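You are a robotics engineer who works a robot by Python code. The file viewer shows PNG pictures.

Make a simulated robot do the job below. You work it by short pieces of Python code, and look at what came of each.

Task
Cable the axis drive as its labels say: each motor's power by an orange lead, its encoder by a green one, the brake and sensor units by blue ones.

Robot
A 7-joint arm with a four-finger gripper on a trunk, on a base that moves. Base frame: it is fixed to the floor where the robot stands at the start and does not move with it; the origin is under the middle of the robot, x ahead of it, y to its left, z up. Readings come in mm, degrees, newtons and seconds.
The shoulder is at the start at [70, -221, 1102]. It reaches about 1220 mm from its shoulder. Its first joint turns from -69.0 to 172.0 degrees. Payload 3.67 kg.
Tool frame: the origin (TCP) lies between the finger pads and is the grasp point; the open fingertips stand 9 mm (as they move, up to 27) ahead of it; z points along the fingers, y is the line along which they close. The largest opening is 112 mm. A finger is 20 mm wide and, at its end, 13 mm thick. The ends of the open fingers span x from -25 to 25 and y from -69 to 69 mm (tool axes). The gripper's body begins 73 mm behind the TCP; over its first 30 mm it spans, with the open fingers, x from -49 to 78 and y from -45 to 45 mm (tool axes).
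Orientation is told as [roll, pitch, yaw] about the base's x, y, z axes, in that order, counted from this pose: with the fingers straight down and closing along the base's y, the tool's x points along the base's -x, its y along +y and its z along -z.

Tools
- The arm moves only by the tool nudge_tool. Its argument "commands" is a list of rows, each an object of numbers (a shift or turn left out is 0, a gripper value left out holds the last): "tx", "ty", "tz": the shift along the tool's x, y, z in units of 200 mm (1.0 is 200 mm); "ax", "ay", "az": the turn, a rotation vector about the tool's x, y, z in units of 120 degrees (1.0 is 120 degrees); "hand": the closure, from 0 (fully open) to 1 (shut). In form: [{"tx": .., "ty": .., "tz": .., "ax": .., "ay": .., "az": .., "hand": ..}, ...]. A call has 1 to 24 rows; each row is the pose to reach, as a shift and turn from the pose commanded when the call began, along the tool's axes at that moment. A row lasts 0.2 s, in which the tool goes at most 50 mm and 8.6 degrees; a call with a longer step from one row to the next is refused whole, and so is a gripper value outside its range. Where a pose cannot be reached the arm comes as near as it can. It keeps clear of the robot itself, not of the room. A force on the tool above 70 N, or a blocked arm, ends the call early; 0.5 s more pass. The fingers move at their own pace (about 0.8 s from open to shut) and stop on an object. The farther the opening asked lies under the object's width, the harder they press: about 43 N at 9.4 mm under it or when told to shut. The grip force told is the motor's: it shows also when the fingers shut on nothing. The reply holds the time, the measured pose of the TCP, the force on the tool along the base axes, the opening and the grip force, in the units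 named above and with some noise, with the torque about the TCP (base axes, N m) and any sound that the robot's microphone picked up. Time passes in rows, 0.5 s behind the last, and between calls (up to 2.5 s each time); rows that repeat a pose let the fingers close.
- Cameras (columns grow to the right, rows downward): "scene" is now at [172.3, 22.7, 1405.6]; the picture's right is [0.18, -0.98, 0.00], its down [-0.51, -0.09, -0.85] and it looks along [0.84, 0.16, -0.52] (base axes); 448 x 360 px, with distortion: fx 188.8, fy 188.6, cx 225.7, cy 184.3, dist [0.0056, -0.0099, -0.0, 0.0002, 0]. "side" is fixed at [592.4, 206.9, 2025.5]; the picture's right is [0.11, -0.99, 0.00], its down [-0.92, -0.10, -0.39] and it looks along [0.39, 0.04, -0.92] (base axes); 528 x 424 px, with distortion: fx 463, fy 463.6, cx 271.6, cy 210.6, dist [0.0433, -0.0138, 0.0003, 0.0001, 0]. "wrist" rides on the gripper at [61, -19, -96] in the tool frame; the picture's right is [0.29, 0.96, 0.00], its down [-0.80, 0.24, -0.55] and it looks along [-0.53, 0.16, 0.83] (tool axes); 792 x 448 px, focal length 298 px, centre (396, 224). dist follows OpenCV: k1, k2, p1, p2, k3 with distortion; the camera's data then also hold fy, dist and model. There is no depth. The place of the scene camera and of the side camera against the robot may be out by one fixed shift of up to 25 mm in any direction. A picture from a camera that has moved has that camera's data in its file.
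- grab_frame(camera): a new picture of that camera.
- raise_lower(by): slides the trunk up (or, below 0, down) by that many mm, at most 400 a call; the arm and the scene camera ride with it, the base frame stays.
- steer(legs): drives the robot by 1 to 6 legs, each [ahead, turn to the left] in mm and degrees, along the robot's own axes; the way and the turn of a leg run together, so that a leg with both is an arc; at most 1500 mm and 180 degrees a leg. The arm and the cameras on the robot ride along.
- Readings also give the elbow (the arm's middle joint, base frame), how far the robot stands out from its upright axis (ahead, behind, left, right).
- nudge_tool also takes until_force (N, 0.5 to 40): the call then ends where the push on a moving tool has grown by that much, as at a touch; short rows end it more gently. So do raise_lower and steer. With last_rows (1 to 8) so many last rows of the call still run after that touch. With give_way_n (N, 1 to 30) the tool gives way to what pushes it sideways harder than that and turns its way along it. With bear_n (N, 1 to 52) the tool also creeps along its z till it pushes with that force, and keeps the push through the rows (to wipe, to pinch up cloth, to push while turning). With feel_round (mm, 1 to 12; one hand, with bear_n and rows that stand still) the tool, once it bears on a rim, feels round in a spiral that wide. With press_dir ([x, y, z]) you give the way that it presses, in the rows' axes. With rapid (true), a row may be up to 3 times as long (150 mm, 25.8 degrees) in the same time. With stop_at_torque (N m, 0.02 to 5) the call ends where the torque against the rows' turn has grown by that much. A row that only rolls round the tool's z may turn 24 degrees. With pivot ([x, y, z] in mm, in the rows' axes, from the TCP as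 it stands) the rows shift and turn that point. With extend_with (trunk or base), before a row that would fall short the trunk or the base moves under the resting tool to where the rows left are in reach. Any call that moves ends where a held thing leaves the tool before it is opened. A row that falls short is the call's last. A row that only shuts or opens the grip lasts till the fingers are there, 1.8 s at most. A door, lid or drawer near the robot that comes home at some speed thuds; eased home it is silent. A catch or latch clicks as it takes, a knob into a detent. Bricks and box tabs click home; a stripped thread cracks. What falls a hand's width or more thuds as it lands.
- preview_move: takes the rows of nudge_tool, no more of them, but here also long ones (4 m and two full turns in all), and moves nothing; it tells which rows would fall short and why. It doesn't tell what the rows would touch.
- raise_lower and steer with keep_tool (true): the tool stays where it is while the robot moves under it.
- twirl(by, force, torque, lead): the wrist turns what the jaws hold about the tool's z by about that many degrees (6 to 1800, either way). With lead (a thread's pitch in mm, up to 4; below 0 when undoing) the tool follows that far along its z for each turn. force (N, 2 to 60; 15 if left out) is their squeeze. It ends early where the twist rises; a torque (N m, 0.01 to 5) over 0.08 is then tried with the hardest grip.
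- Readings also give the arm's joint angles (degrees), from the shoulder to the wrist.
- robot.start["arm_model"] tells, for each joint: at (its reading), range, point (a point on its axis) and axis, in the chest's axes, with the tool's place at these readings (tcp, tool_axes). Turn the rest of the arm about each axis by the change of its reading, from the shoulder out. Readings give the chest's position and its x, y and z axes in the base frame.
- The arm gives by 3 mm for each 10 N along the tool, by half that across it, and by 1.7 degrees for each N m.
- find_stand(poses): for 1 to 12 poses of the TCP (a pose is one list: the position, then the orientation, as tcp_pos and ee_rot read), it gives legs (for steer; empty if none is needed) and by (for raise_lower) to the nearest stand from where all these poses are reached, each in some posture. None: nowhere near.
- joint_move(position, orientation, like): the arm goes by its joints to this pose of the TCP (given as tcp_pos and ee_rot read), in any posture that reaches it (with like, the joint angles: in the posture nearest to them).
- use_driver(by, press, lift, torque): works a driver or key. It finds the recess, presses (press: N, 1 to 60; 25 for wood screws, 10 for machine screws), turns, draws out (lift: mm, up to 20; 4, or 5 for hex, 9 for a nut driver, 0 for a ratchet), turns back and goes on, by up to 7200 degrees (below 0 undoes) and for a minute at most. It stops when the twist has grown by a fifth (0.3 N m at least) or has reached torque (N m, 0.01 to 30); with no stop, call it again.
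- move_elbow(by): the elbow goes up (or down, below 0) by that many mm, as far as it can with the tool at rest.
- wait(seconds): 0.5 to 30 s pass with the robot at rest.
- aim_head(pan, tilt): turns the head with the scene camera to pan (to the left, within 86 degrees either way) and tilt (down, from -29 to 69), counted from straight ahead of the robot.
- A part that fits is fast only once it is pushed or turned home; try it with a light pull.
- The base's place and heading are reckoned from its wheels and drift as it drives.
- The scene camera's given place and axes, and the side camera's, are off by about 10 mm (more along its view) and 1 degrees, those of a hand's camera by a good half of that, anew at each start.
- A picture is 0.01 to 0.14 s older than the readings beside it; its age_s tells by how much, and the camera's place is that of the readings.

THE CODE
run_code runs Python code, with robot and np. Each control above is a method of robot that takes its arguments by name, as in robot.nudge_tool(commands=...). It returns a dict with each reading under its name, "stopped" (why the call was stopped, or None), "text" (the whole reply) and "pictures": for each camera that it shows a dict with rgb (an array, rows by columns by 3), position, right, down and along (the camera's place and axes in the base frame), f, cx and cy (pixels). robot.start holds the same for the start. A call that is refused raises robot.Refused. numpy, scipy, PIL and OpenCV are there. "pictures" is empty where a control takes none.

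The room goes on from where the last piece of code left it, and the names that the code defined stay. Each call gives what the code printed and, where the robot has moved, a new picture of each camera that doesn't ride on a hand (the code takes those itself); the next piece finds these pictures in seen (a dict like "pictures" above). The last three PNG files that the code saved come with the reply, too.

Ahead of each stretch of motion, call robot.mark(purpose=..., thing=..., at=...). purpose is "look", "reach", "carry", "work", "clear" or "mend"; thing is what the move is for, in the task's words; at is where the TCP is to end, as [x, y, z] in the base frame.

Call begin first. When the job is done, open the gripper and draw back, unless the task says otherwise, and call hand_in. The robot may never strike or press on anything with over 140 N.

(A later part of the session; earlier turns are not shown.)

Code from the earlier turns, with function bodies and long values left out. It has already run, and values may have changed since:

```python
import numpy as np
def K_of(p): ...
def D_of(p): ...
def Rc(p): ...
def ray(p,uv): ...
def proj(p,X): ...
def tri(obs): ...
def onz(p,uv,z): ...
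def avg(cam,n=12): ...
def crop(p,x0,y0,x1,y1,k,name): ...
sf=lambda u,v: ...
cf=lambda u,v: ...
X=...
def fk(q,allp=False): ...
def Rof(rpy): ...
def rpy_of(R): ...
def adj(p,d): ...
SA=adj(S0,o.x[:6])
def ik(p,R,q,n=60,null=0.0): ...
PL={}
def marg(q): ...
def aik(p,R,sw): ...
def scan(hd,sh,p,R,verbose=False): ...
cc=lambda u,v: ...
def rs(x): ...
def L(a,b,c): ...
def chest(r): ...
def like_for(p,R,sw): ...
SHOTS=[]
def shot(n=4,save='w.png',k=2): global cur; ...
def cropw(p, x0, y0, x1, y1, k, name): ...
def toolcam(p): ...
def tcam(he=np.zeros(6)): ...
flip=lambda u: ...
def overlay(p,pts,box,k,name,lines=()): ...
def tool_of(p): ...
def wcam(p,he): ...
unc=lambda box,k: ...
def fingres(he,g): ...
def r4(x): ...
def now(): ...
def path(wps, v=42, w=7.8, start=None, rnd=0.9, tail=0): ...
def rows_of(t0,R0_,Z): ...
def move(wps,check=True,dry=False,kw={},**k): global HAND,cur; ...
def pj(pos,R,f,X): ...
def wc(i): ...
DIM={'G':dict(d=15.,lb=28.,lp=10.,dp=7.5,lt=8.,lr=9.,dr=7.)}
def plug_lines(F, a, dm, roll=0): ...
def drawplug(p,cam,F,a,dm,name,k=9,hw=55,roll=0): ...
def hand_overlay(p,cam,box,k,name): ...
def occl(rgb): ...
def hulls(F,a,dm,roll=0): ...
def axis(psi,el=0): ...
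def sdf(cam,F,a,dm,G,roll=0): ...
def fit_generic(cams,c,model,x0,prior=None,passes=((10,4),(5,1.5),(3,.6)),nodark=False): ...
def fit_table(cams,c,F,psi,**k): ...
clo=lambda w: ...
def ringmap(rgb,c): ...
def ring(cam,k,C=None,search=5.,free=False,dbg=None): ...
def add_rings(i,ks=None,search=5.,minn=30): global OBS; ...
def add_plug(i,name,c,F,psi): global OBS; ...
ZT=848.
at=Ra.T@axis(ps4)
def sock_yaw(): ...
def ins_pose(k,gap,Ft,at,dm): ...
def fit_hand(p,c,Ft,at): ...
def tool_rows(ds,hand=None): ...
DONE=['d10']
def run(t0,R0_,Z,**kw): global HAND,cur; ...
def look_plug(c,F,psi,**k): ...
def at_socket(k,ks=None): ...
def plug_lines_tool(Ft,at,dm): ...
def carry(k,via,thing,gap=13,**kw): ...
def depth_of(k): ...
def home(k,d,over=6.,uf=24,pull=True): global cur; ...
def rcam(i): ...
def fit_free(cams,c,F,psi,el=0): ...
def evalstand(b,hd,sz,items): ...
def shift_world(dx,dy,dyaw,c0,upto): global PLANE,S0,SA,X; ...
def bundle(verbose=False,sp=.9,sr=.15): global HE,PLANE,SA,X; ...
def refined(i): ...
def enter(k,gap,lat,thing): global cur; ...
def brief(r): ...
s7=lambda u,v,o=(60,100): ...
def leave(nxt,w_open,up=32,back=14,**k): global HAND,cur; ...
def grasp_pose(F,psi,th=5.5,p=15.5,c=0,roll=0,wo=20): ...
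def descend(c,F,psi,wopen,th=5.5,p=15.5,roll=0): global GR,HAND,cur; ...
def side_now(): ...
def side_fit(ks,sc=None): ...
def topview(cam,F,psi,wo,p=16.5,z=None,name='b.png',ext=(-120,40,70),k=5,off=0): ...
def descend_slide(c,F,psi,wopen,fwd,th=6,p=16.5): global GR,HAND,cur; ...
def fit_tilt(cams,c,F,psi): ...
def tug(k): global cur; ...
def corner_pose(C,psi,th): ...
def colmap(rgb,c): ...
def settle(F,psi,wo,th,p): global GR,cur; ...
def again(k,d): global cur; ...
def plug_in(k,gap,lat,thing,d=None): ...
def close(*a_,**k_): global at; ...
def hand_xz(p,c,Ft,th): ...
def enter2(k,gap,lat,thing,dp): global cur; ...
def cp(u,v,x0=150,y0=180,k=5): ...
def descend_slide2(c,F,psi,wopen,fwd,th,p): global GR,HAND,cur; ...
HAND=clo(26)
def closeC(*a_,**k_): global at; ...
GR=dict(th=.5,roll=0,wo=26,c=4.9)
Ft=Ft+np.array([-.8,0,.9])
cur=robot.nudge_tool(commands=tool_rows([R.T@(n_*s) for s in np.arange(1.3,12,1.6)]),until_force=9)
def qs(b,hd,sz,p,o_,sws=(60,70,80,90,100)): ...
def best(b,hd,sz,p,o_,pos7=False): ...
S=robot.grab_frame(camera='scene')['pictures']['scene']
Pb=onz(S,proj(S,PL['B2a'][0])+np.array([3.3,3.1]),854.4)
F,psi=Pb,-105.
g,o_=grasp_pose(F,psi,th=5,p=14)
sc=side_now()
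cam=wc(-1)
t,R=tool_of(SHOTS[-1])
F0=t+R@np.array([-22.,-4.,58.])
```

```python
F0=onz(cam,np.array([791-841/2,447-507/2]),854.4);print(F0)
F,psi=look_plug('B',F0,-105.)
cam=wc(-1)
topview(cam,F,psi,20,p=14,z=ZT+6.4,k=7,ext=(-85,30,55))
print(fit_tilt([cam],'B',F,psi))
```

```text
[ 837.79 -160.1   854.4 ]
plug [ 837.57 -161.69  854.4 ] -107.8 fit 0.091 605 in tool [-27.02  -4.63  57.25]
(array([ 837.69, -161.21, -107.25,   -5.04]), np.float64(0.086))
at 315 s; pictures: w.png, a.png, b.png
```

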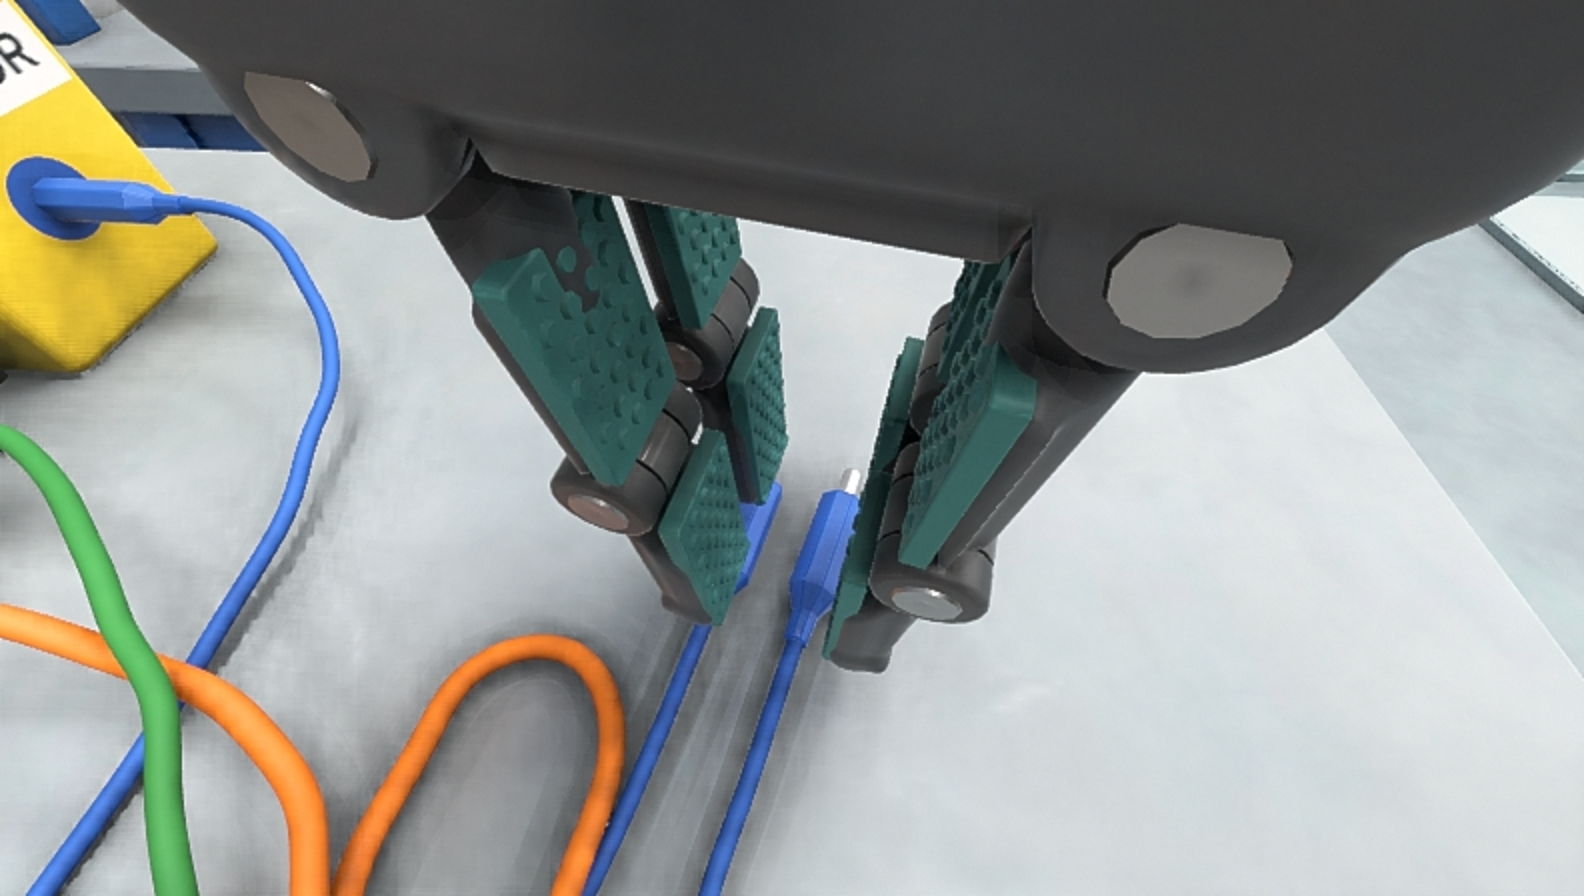

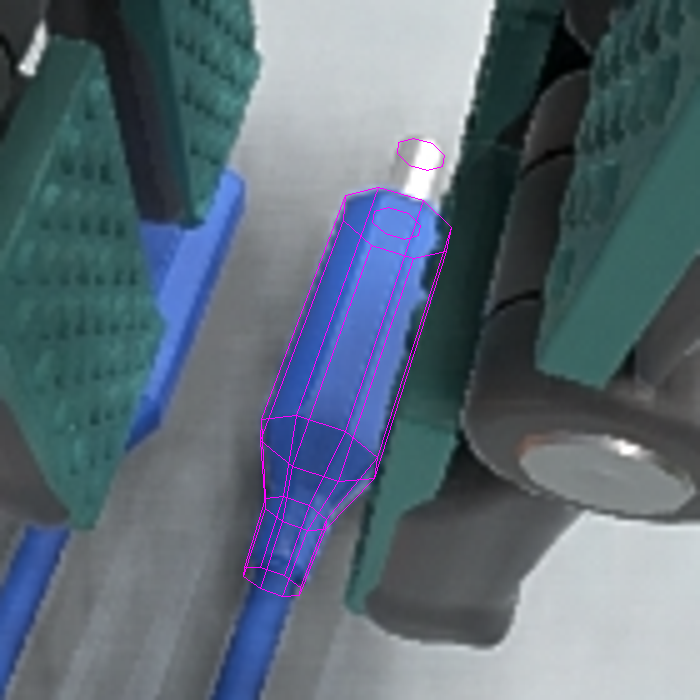

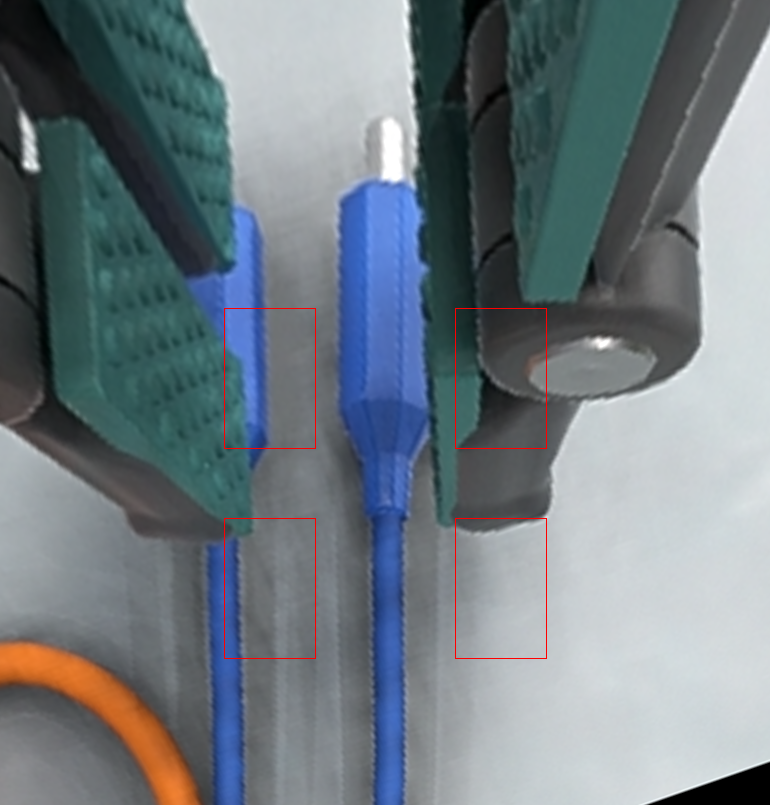

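```python
a=axis(psi);s=np.cross([0,0,1.],a)
robot.mark(purpose='reach',thing='blue brake lead, first plug',at=[float(v) for v in grasp_pose(F,psi,th=3,p=14)[0]])
def touch_at(F,psi,wopen,th,p,off):
    global cur,HAND,GR
    g,o_=grasp_pose(F,psi,th,p);t,R=tool_of(SHOTS[-1]);h=t[2]-g[2];GR=dict(th=th,roll=0,wo=wopen)
    dz=[h-2,h-6,h-11,15,9,5,2.5,1,-.3,-1.6,-2.9,-4.2,-5.5];fr=[.2,.5,.8,.96]+[1]*9
    Z=[np.r_[t[:2]+(g+off-t)[:2]*f,g[2]+z,o_,clo(wopen)] for z,f in zip(dz,fr)]
    cur=robot.nudge_tool(commands=rows_of(t,R,Z),until_force=3.5);HAND=clo(wopen);brief(cur)
    dzz=cur['tcp_pos'][2]-g[2];print('touch height error',round(dzz,1));return cur['stopped'] is not None and abs(dzz)<3.2
ok=touch_at(F,psi,21,3,14,-a*34-s*5.5)
if ok:
    R=now()[1]
    cur=robot.nudge_tool(commands=tool_rows([R.T@(a*l+s*m+[0,0,.3]) for l,m in((0,4),(1,9),(4,11),(11,8),(19,4.5),(28,4),(34,4))]));brief(cur)
F,psi=look_plug('B',F,psi)
topview(wc(-1),F,psi,21,p=14,z=ZT+6.4,k=7,ext=(-85,30,55))
print(fit_tilt([wc(-1)],'B',F,psi))
```

```text
t 318.6 tcp [856.6, -88.1, 878.7] [0.3, -3.3, -107.8] F [0.7, -0.3, 1.0] T [0.04, 0.0, -0.02] w 21.4 g 0.1 stop stopped in row 9: the force on the tool changed by as much a
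   q [128.0, 16.9, 2.1, 111.9, -47.3, -20.8, 127.7] lean 0.02 
touch height error 1.7
t 320.4 tcp [849.3, -120.4, 878.5] [0.2, -3.0, -107.9] F [-0.7, 1.7, 1.4] T [0.01, 0.0, 0.0] w 21.4 g 0.3 stop 
   q [128.3, 19.9, 0.5, 110.9, -47.2, -21.5, 124.2] lean 0.02 
plug [ 838.46 -161.94  854.4 ] -107.8 fit 0.071 818 in tool [-40.76   2.61  25.24]
(array([ 838.55, -161.65, -107.37,   -3.02]), np.float64(0.059))
at 320 s; pictures: scene, side, w.png, a.png, b.png
```

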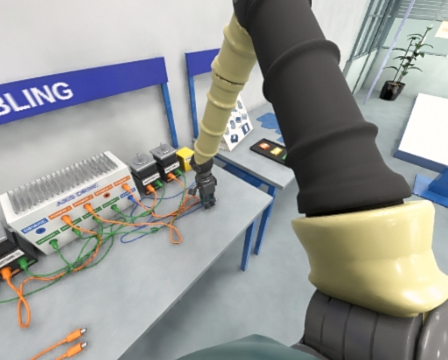

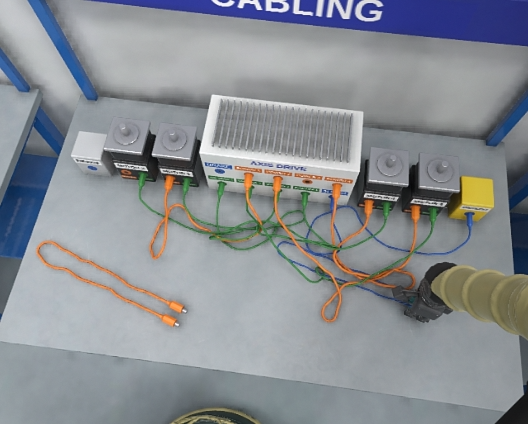

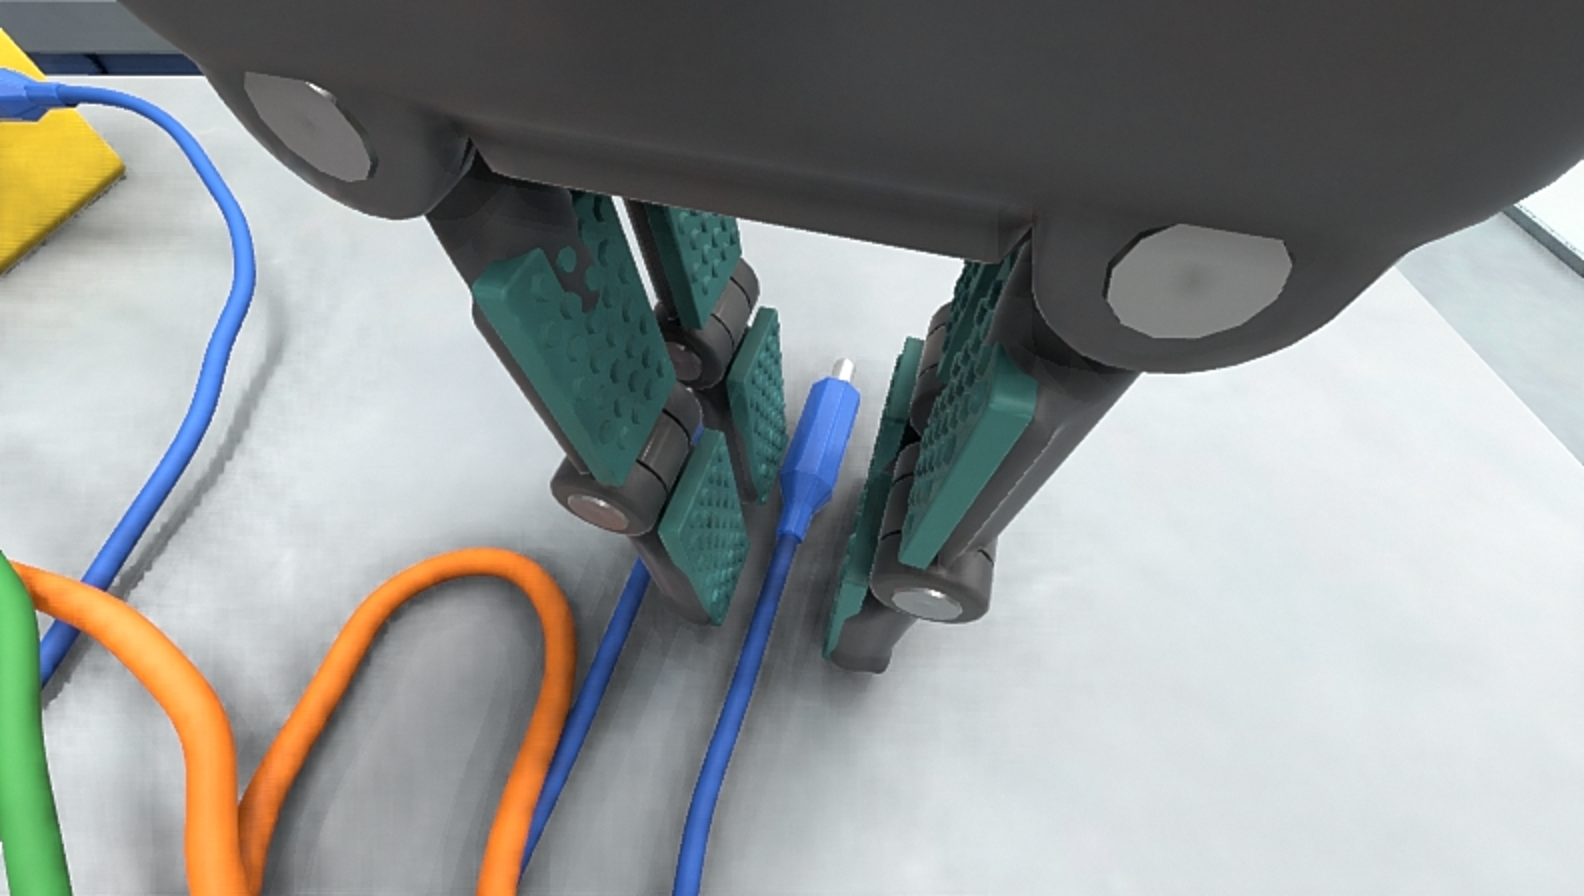

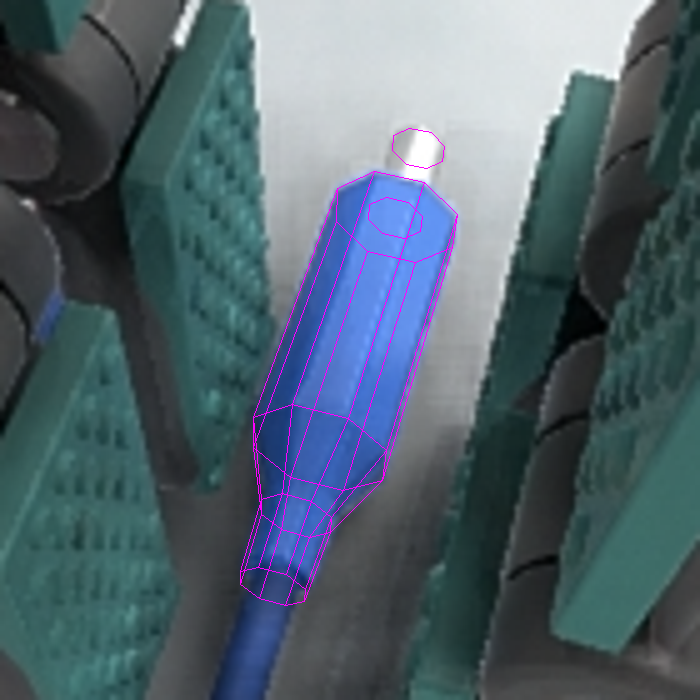

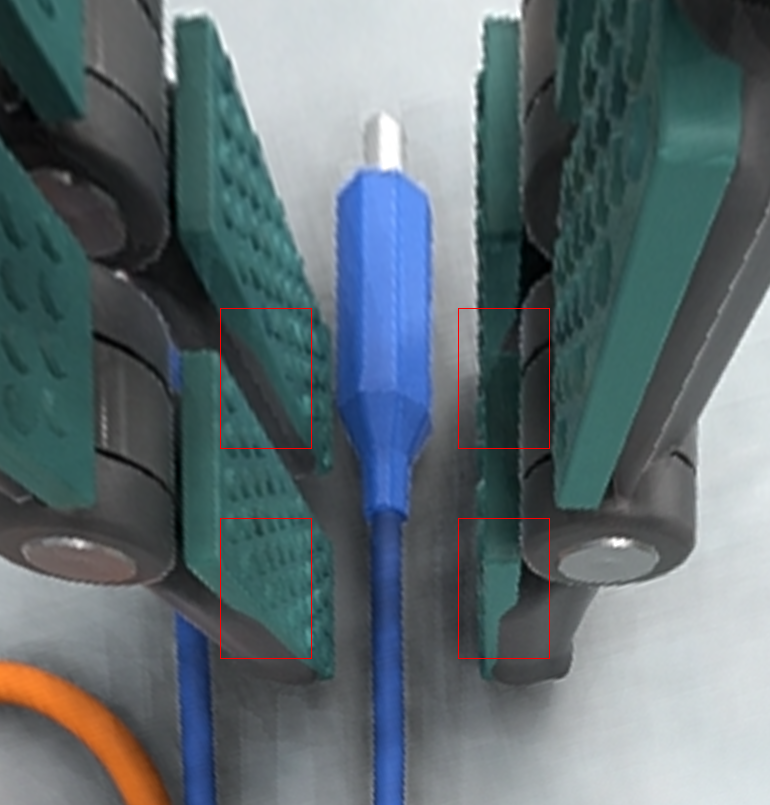

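```python
if close('B',F,psi,pre=s*2+a*1):
    robot.mark(purpose='carry',thing='blue brake lead, first plug to BRAKE on the drive',at=[float(v) for v in ins_pose('d00',-12,Ft,at,DIM['B'])[0]])
    t,R=now()
    run(*path([(t+[-8,0,42],[0,-3,-106],1),(t+[-70,60,62],[0,-3,-92],1),([755,110,955],[0,-3,-68],1),([790,250,980],[0,-3,-45],1)],start=(t,R),v=28,w=7))
    W=shot(1)
    S=robot.grab_frame(camera='scene')['pictures']['scene'];crop(S,60,160,240,290,7,'a.png')
```

```text
t 321.1 tcp [851.4, -121.9, 879.4] [0.2, -3.0, -107.9] F [-0.6, -0.3, 0.6] T [0.01, 0.03, 0.01] w 13.3 g 43.0 stop 
   q [128.3, 20.1, 0.6, 110.6, -47.1, -21.8, 123.9] lean 0.03 
z above contact 2.2
in hand [-38.41  -0.09  24.53] [-1.   -0.    0.05] fit 0.087 366
t 325.0 tcp [786.6, 251.5, 977.0] [-0.6, -3.3, -45.3] F [0.8, -0.6, 0.0] T [0.04, 0.02, -0.01] w 13.3 g 42.7 stop 
   q [139.7, -3.4, 28.5, 129.5, -59.9, -21.8, 114.0] lean 0.05
at 325 s; pictures: scene, side, b.png, w.png, a.png
```

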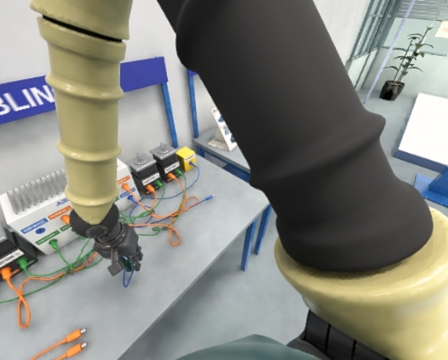

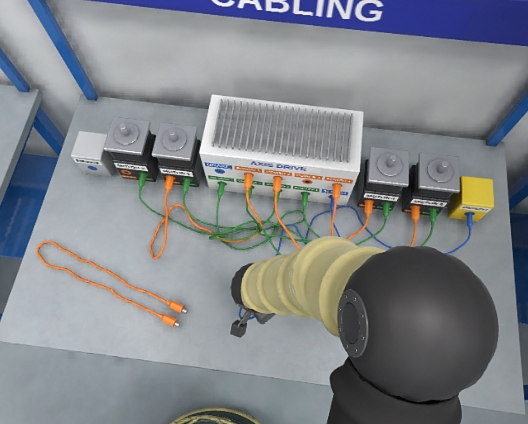

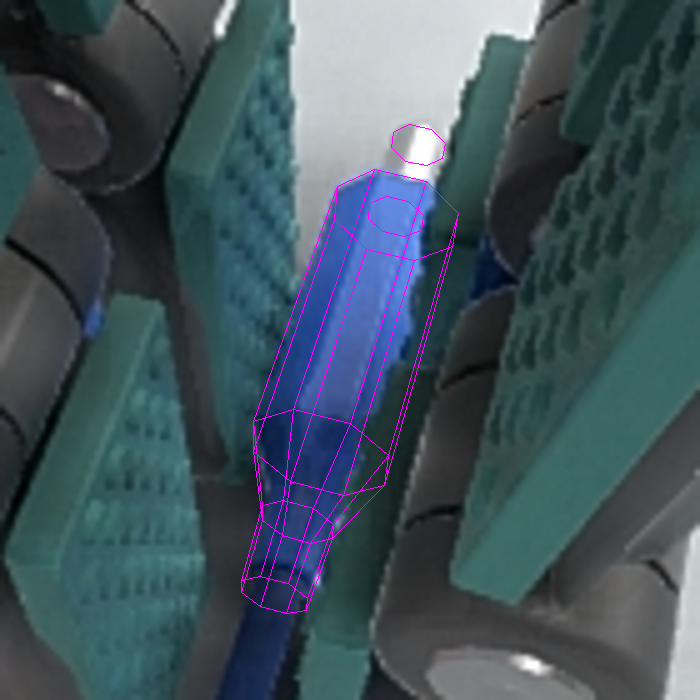

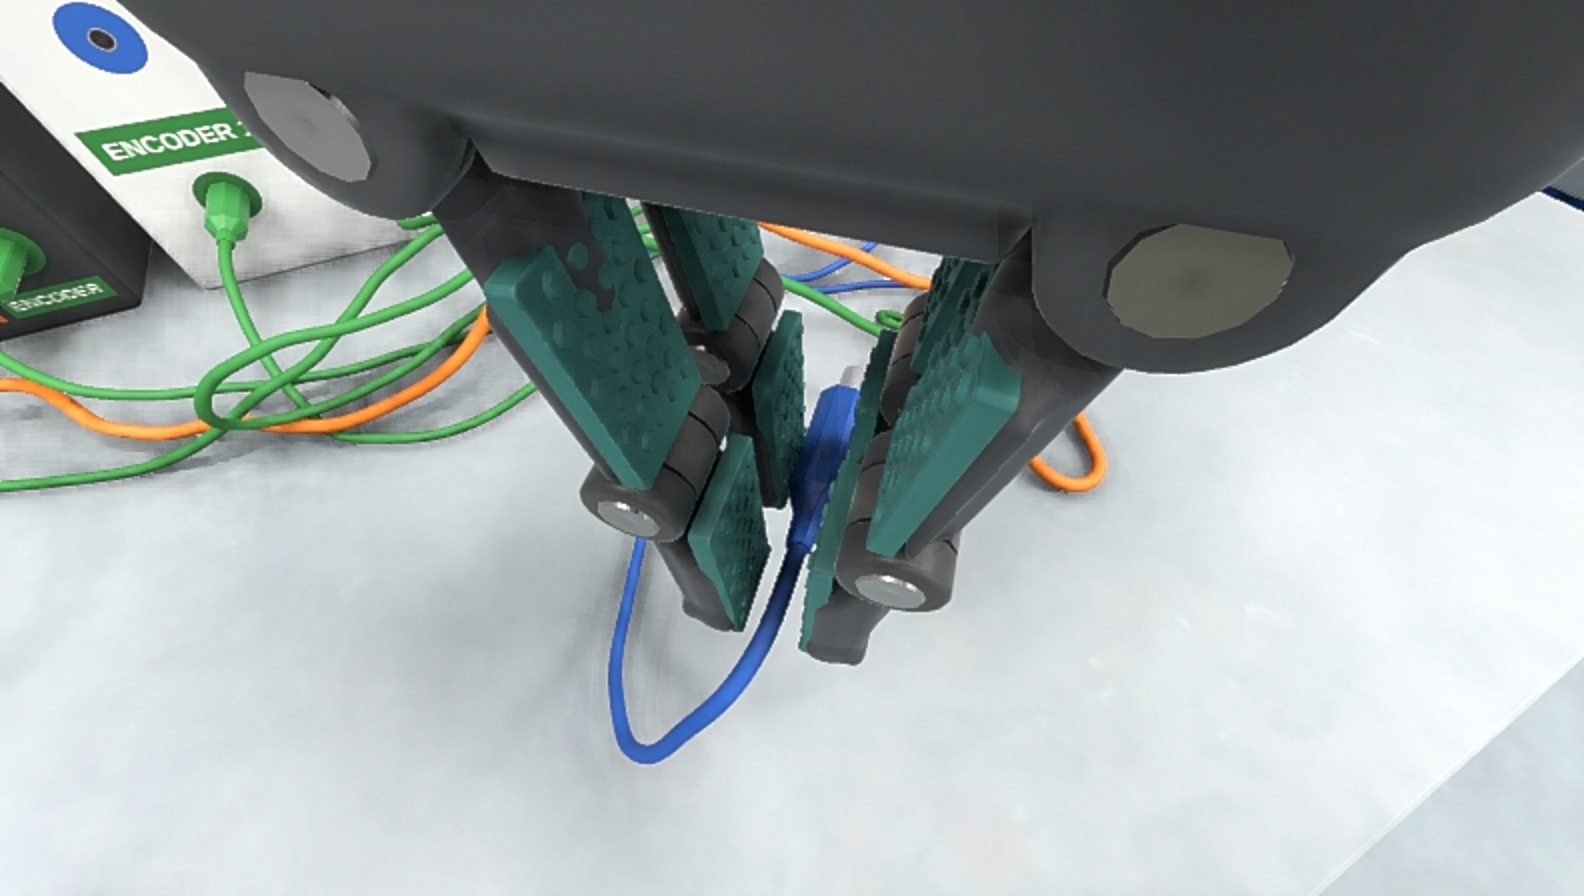

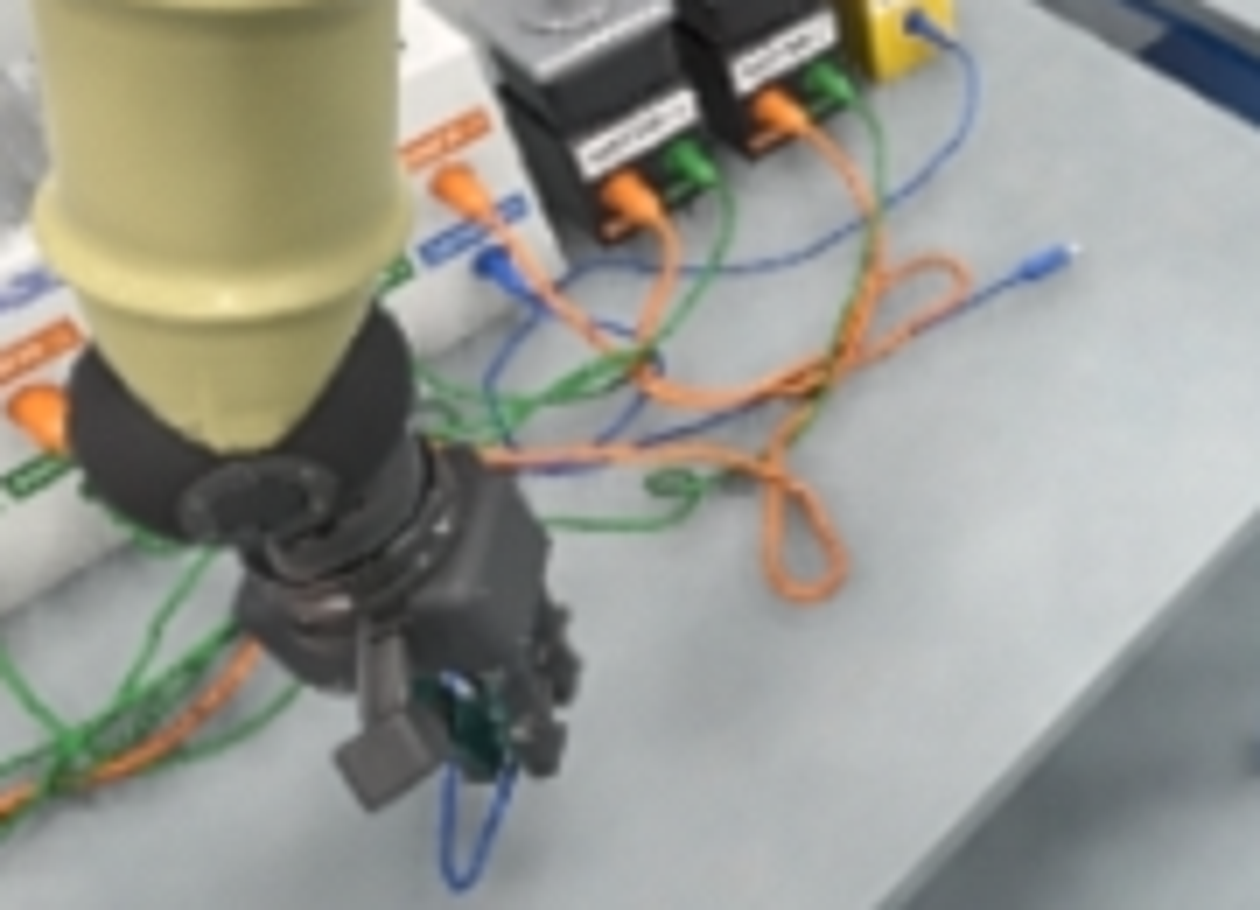

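```python
carry('d00',[([880,360,1005],[0,-3,-22],1),([990,398,1000],[0,-3,-5],1)],'blue brake lead, first plug to BRAKE on the drive',v=32,w=7.5)
gap,lat=at_socket('d00')
```

```text
t 327.8 tcp [1057.9, 402.0, 989.7] [0.2, -3.1, -0.9] F [0.7, -0.1, -0.9] T [0.02, 0.02, -0.03] w 13.3 g 42.6 stop 
   q [115.9, -3.1, 48.4, 85.3, -56.7, -52.9, 56.0] lean 0.02 
{'brakeU': 31, 'mA_p': 50, 'mA_e': 44, 'mB_p': 40, 'd00': 48, 'd01': 63, 'd02': 54, 'd11': 65, 'd12': 47}
BA 34.1 413 he [-5.08  4.05 -2.77 -0.31  0.68  0.19] yaw -1.3 E [-4.11  2.33  0.42] last D [-0.12 -0.21  0.29  0.   -0.   -0.01] res 0.27
d00 [1117.19  399.33  965.99] gap 9.9 lat [-0.03 -1.33 -0.78] axis [ 1.   -0.01  0.  ]
at 328 s; pictures: scene, side, w.png, a.png
```

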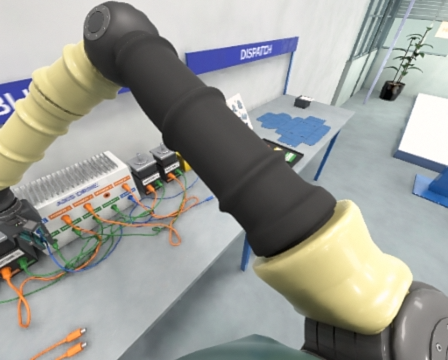

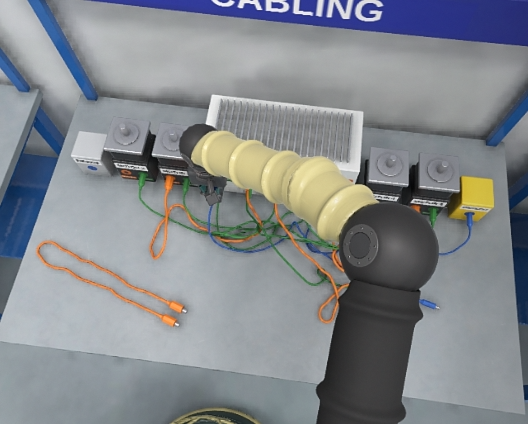

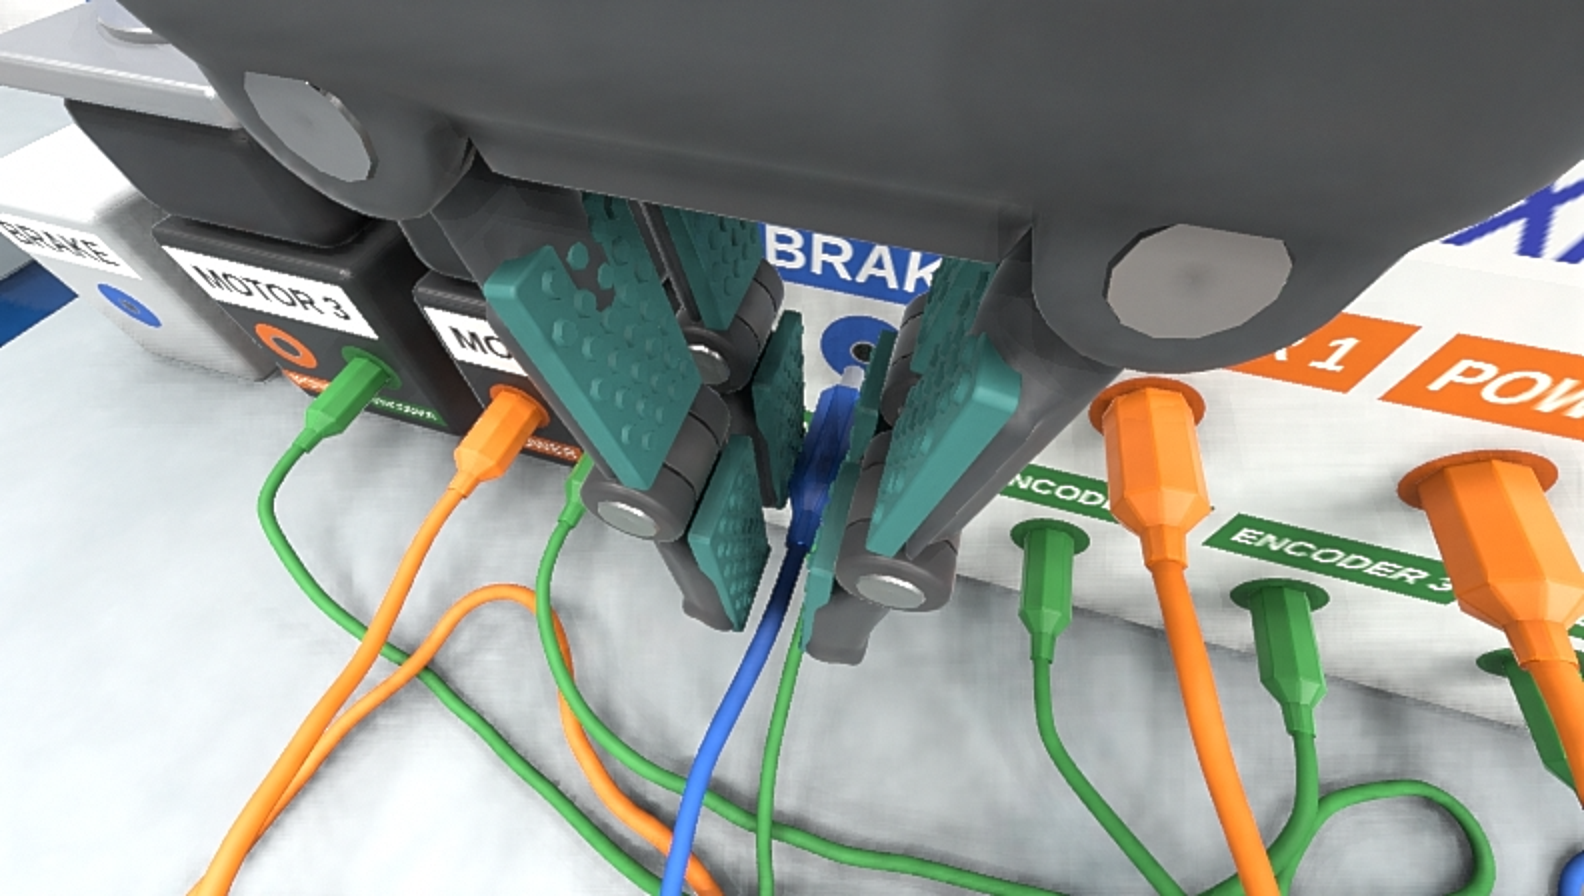

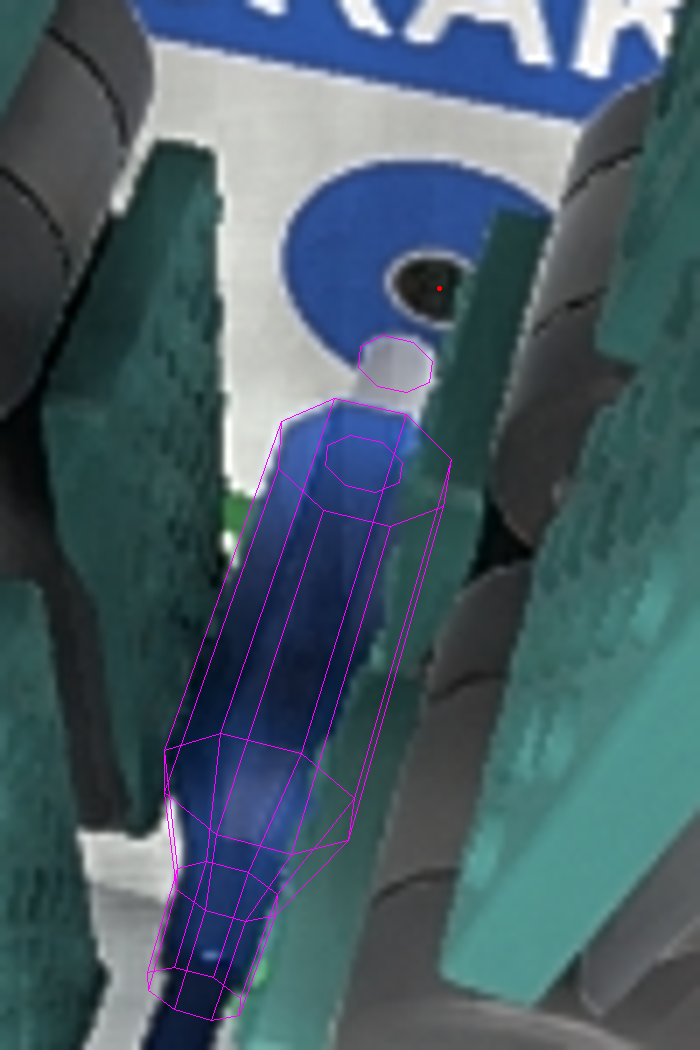

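```python
plug_in('d00',gap,lat+np.array([0,0,.6]),'blue plug into BRAKE on the drive')
print(DONE)
S=robot.grab_frame(camera='scene')['pictures']['scene'];crop(S,20,160,240,300,6,'b.png')
```

```text
t 330.3 tcp [1071.8, 399.4, 989.9] [0.2, -3.3, -0.8] F [-1.1, 0.1, 1.6] T [0.02, -0.03, 0.0] w 13.3 g 42.7 stop stopped in row 10: the force on the tool changed by as much 
   q [115.2, -3.5, 48.2, 82.9, -56.0, -53.5, 54.3] lean 0.01 
depth 4.4 [-0.01 -0.57  1.49]
t 332.0 tcp [1077.1, 400.1, 991.7] [0.0, -2.5, -1.1] F [-15.9, -2.6, 1.9] T [-0.04, 0.29, -0.15] w 13.3 g 42.6 stop 
   q [114.5, -3.9, 48.4, 81.1, -54.9, -54.9, 53.1] lean 0.07 ['heard: snap']
depth 9.2 [-0.01 -0.47  1.41] snap True
t 332.7 tcp [1077.4, 399.5, 989.4] [0.3, -3.3, -0.9] F [2.9, 0.1, 1.6] T [0.0, -0.04, -0.02] w 13.3 g 43.2 stop 
   q [115.1, -3.7, 48.1, 82.2, -55.5, -53.7, 53.7] lean 0.03 
pull 2.9 depth 9.7
seated True
['d10', 'mB_e', 'd14', 'sens', 'd13', 'mC_e', 'mC_p', 'd04', 'd12', 'mA_e', 'mD_p', 'd02', 'd11', 'mD_e', 'mB_p', 'd01', 'd00']
at 333 s; pictures: scene, side, a.png, b.png
```

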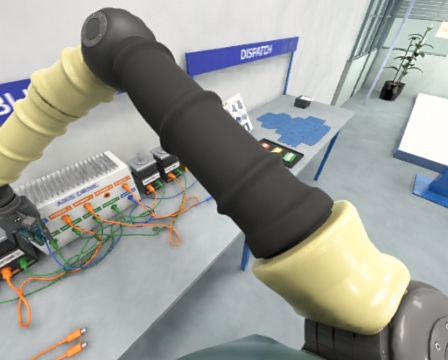

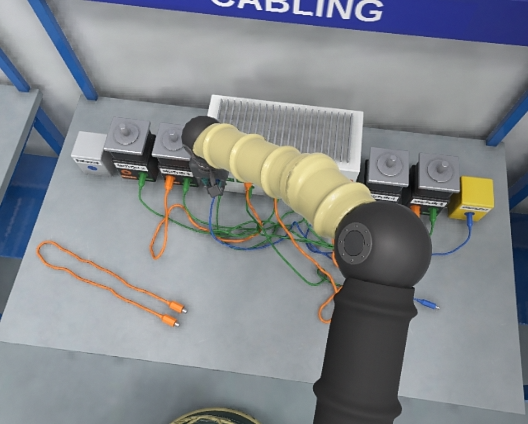

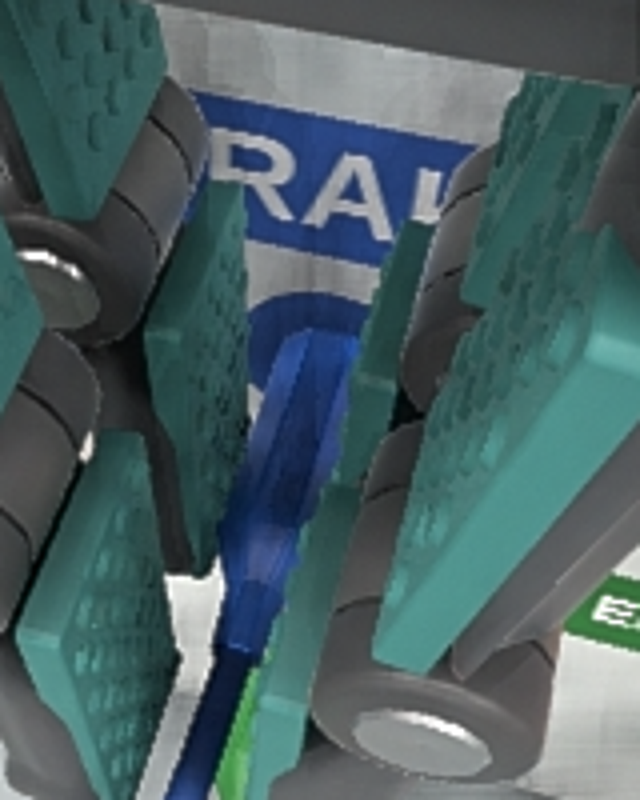

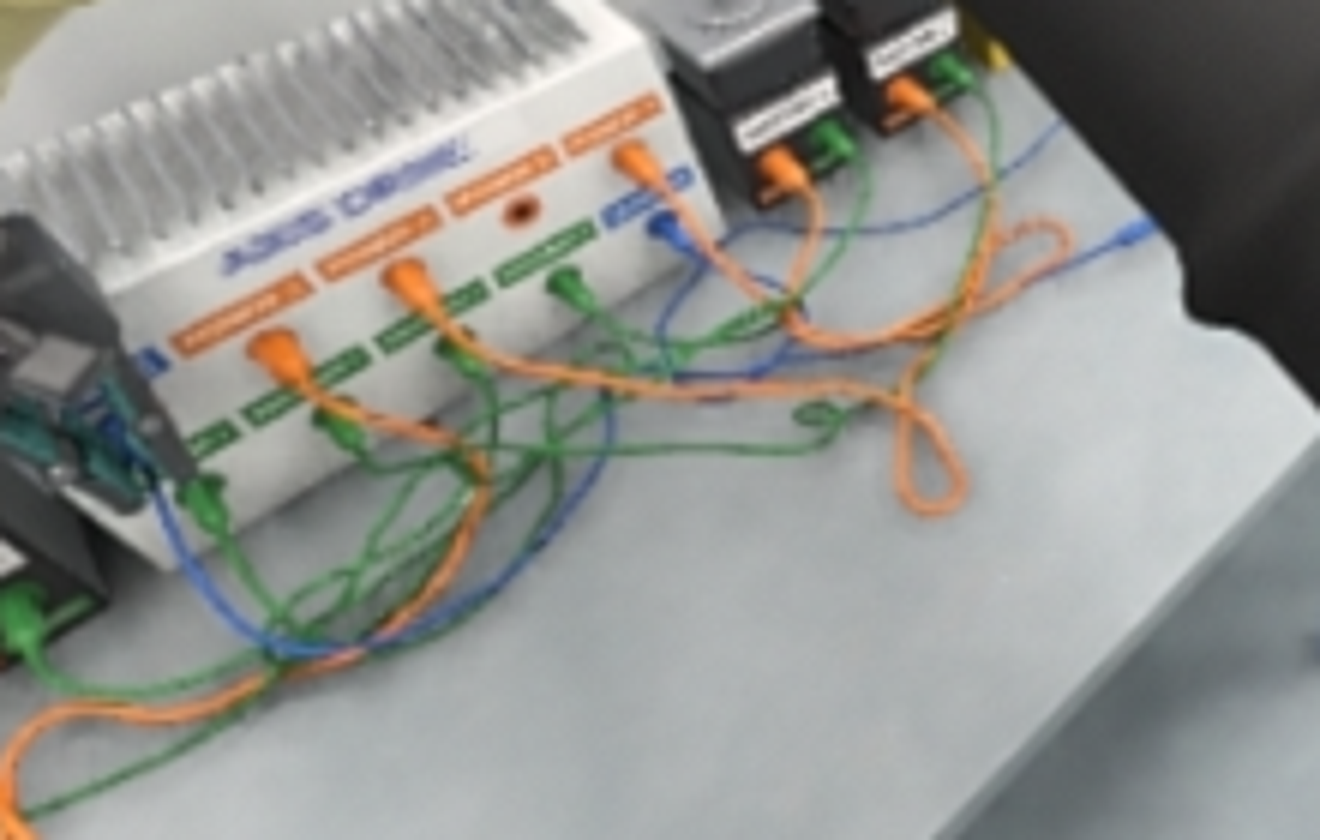

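```python
sc=side_now();crop(sc,400,280,460,330,10,'c.png')
PL['B2a']=(onz(SA,np.array([434.5,306.3]),854.4),-106.)
side_fit(['B2a'],sc)
F,psi=PL['B2a']
g,o_=grasp_pose(F,psi,th=5,p=15)
robot.mark(purpose='reach',thing='blue brake lead, second plug',at=[float(v) for v in g])
r_=leave([([1030,390,1045],[0,-3,-6],clo(26)),([905,170,1030],[0,-5,-48],clo(26)),([878,-75,965],[0,-5,-96],clo(23)),(g+[0,0,28],o_,clo(23))],26,v=44)
if r_ is not None:
    F,psi=look_plug('B',F,psi)
    topview(wc(-1),F,psi,22,p=15)
    print(fit_tilt([wc(-1)],'B',F,psi))
```

```text
B2a [ 859.92 -166.99  854.4 ] -105.2 moved 0.5 e 0.12
t 337.0 tcp [869.5, -125.6, 907.1] [0.1, -5.0, -105.5] F [-0.4, 0.5, 0.6] T [-0.02, 0.02, -0.02] w 26.7 g 0.1 stop 
   q [130.1, 20.5, 2.4, 109.0, -48.7, -26.8, 122.8] lean 0.02 
plug [ 860.87 -165.44  854.4 ] -105.0 fit 0.108 923 in tool [-35.43   1.76  54.13]
(array([ 860.98, -165.1 , -104.59,   -3.13]), np.float64(0.101))
at 337 s; pictures: scene, side, w.png, a.png, b.png
```

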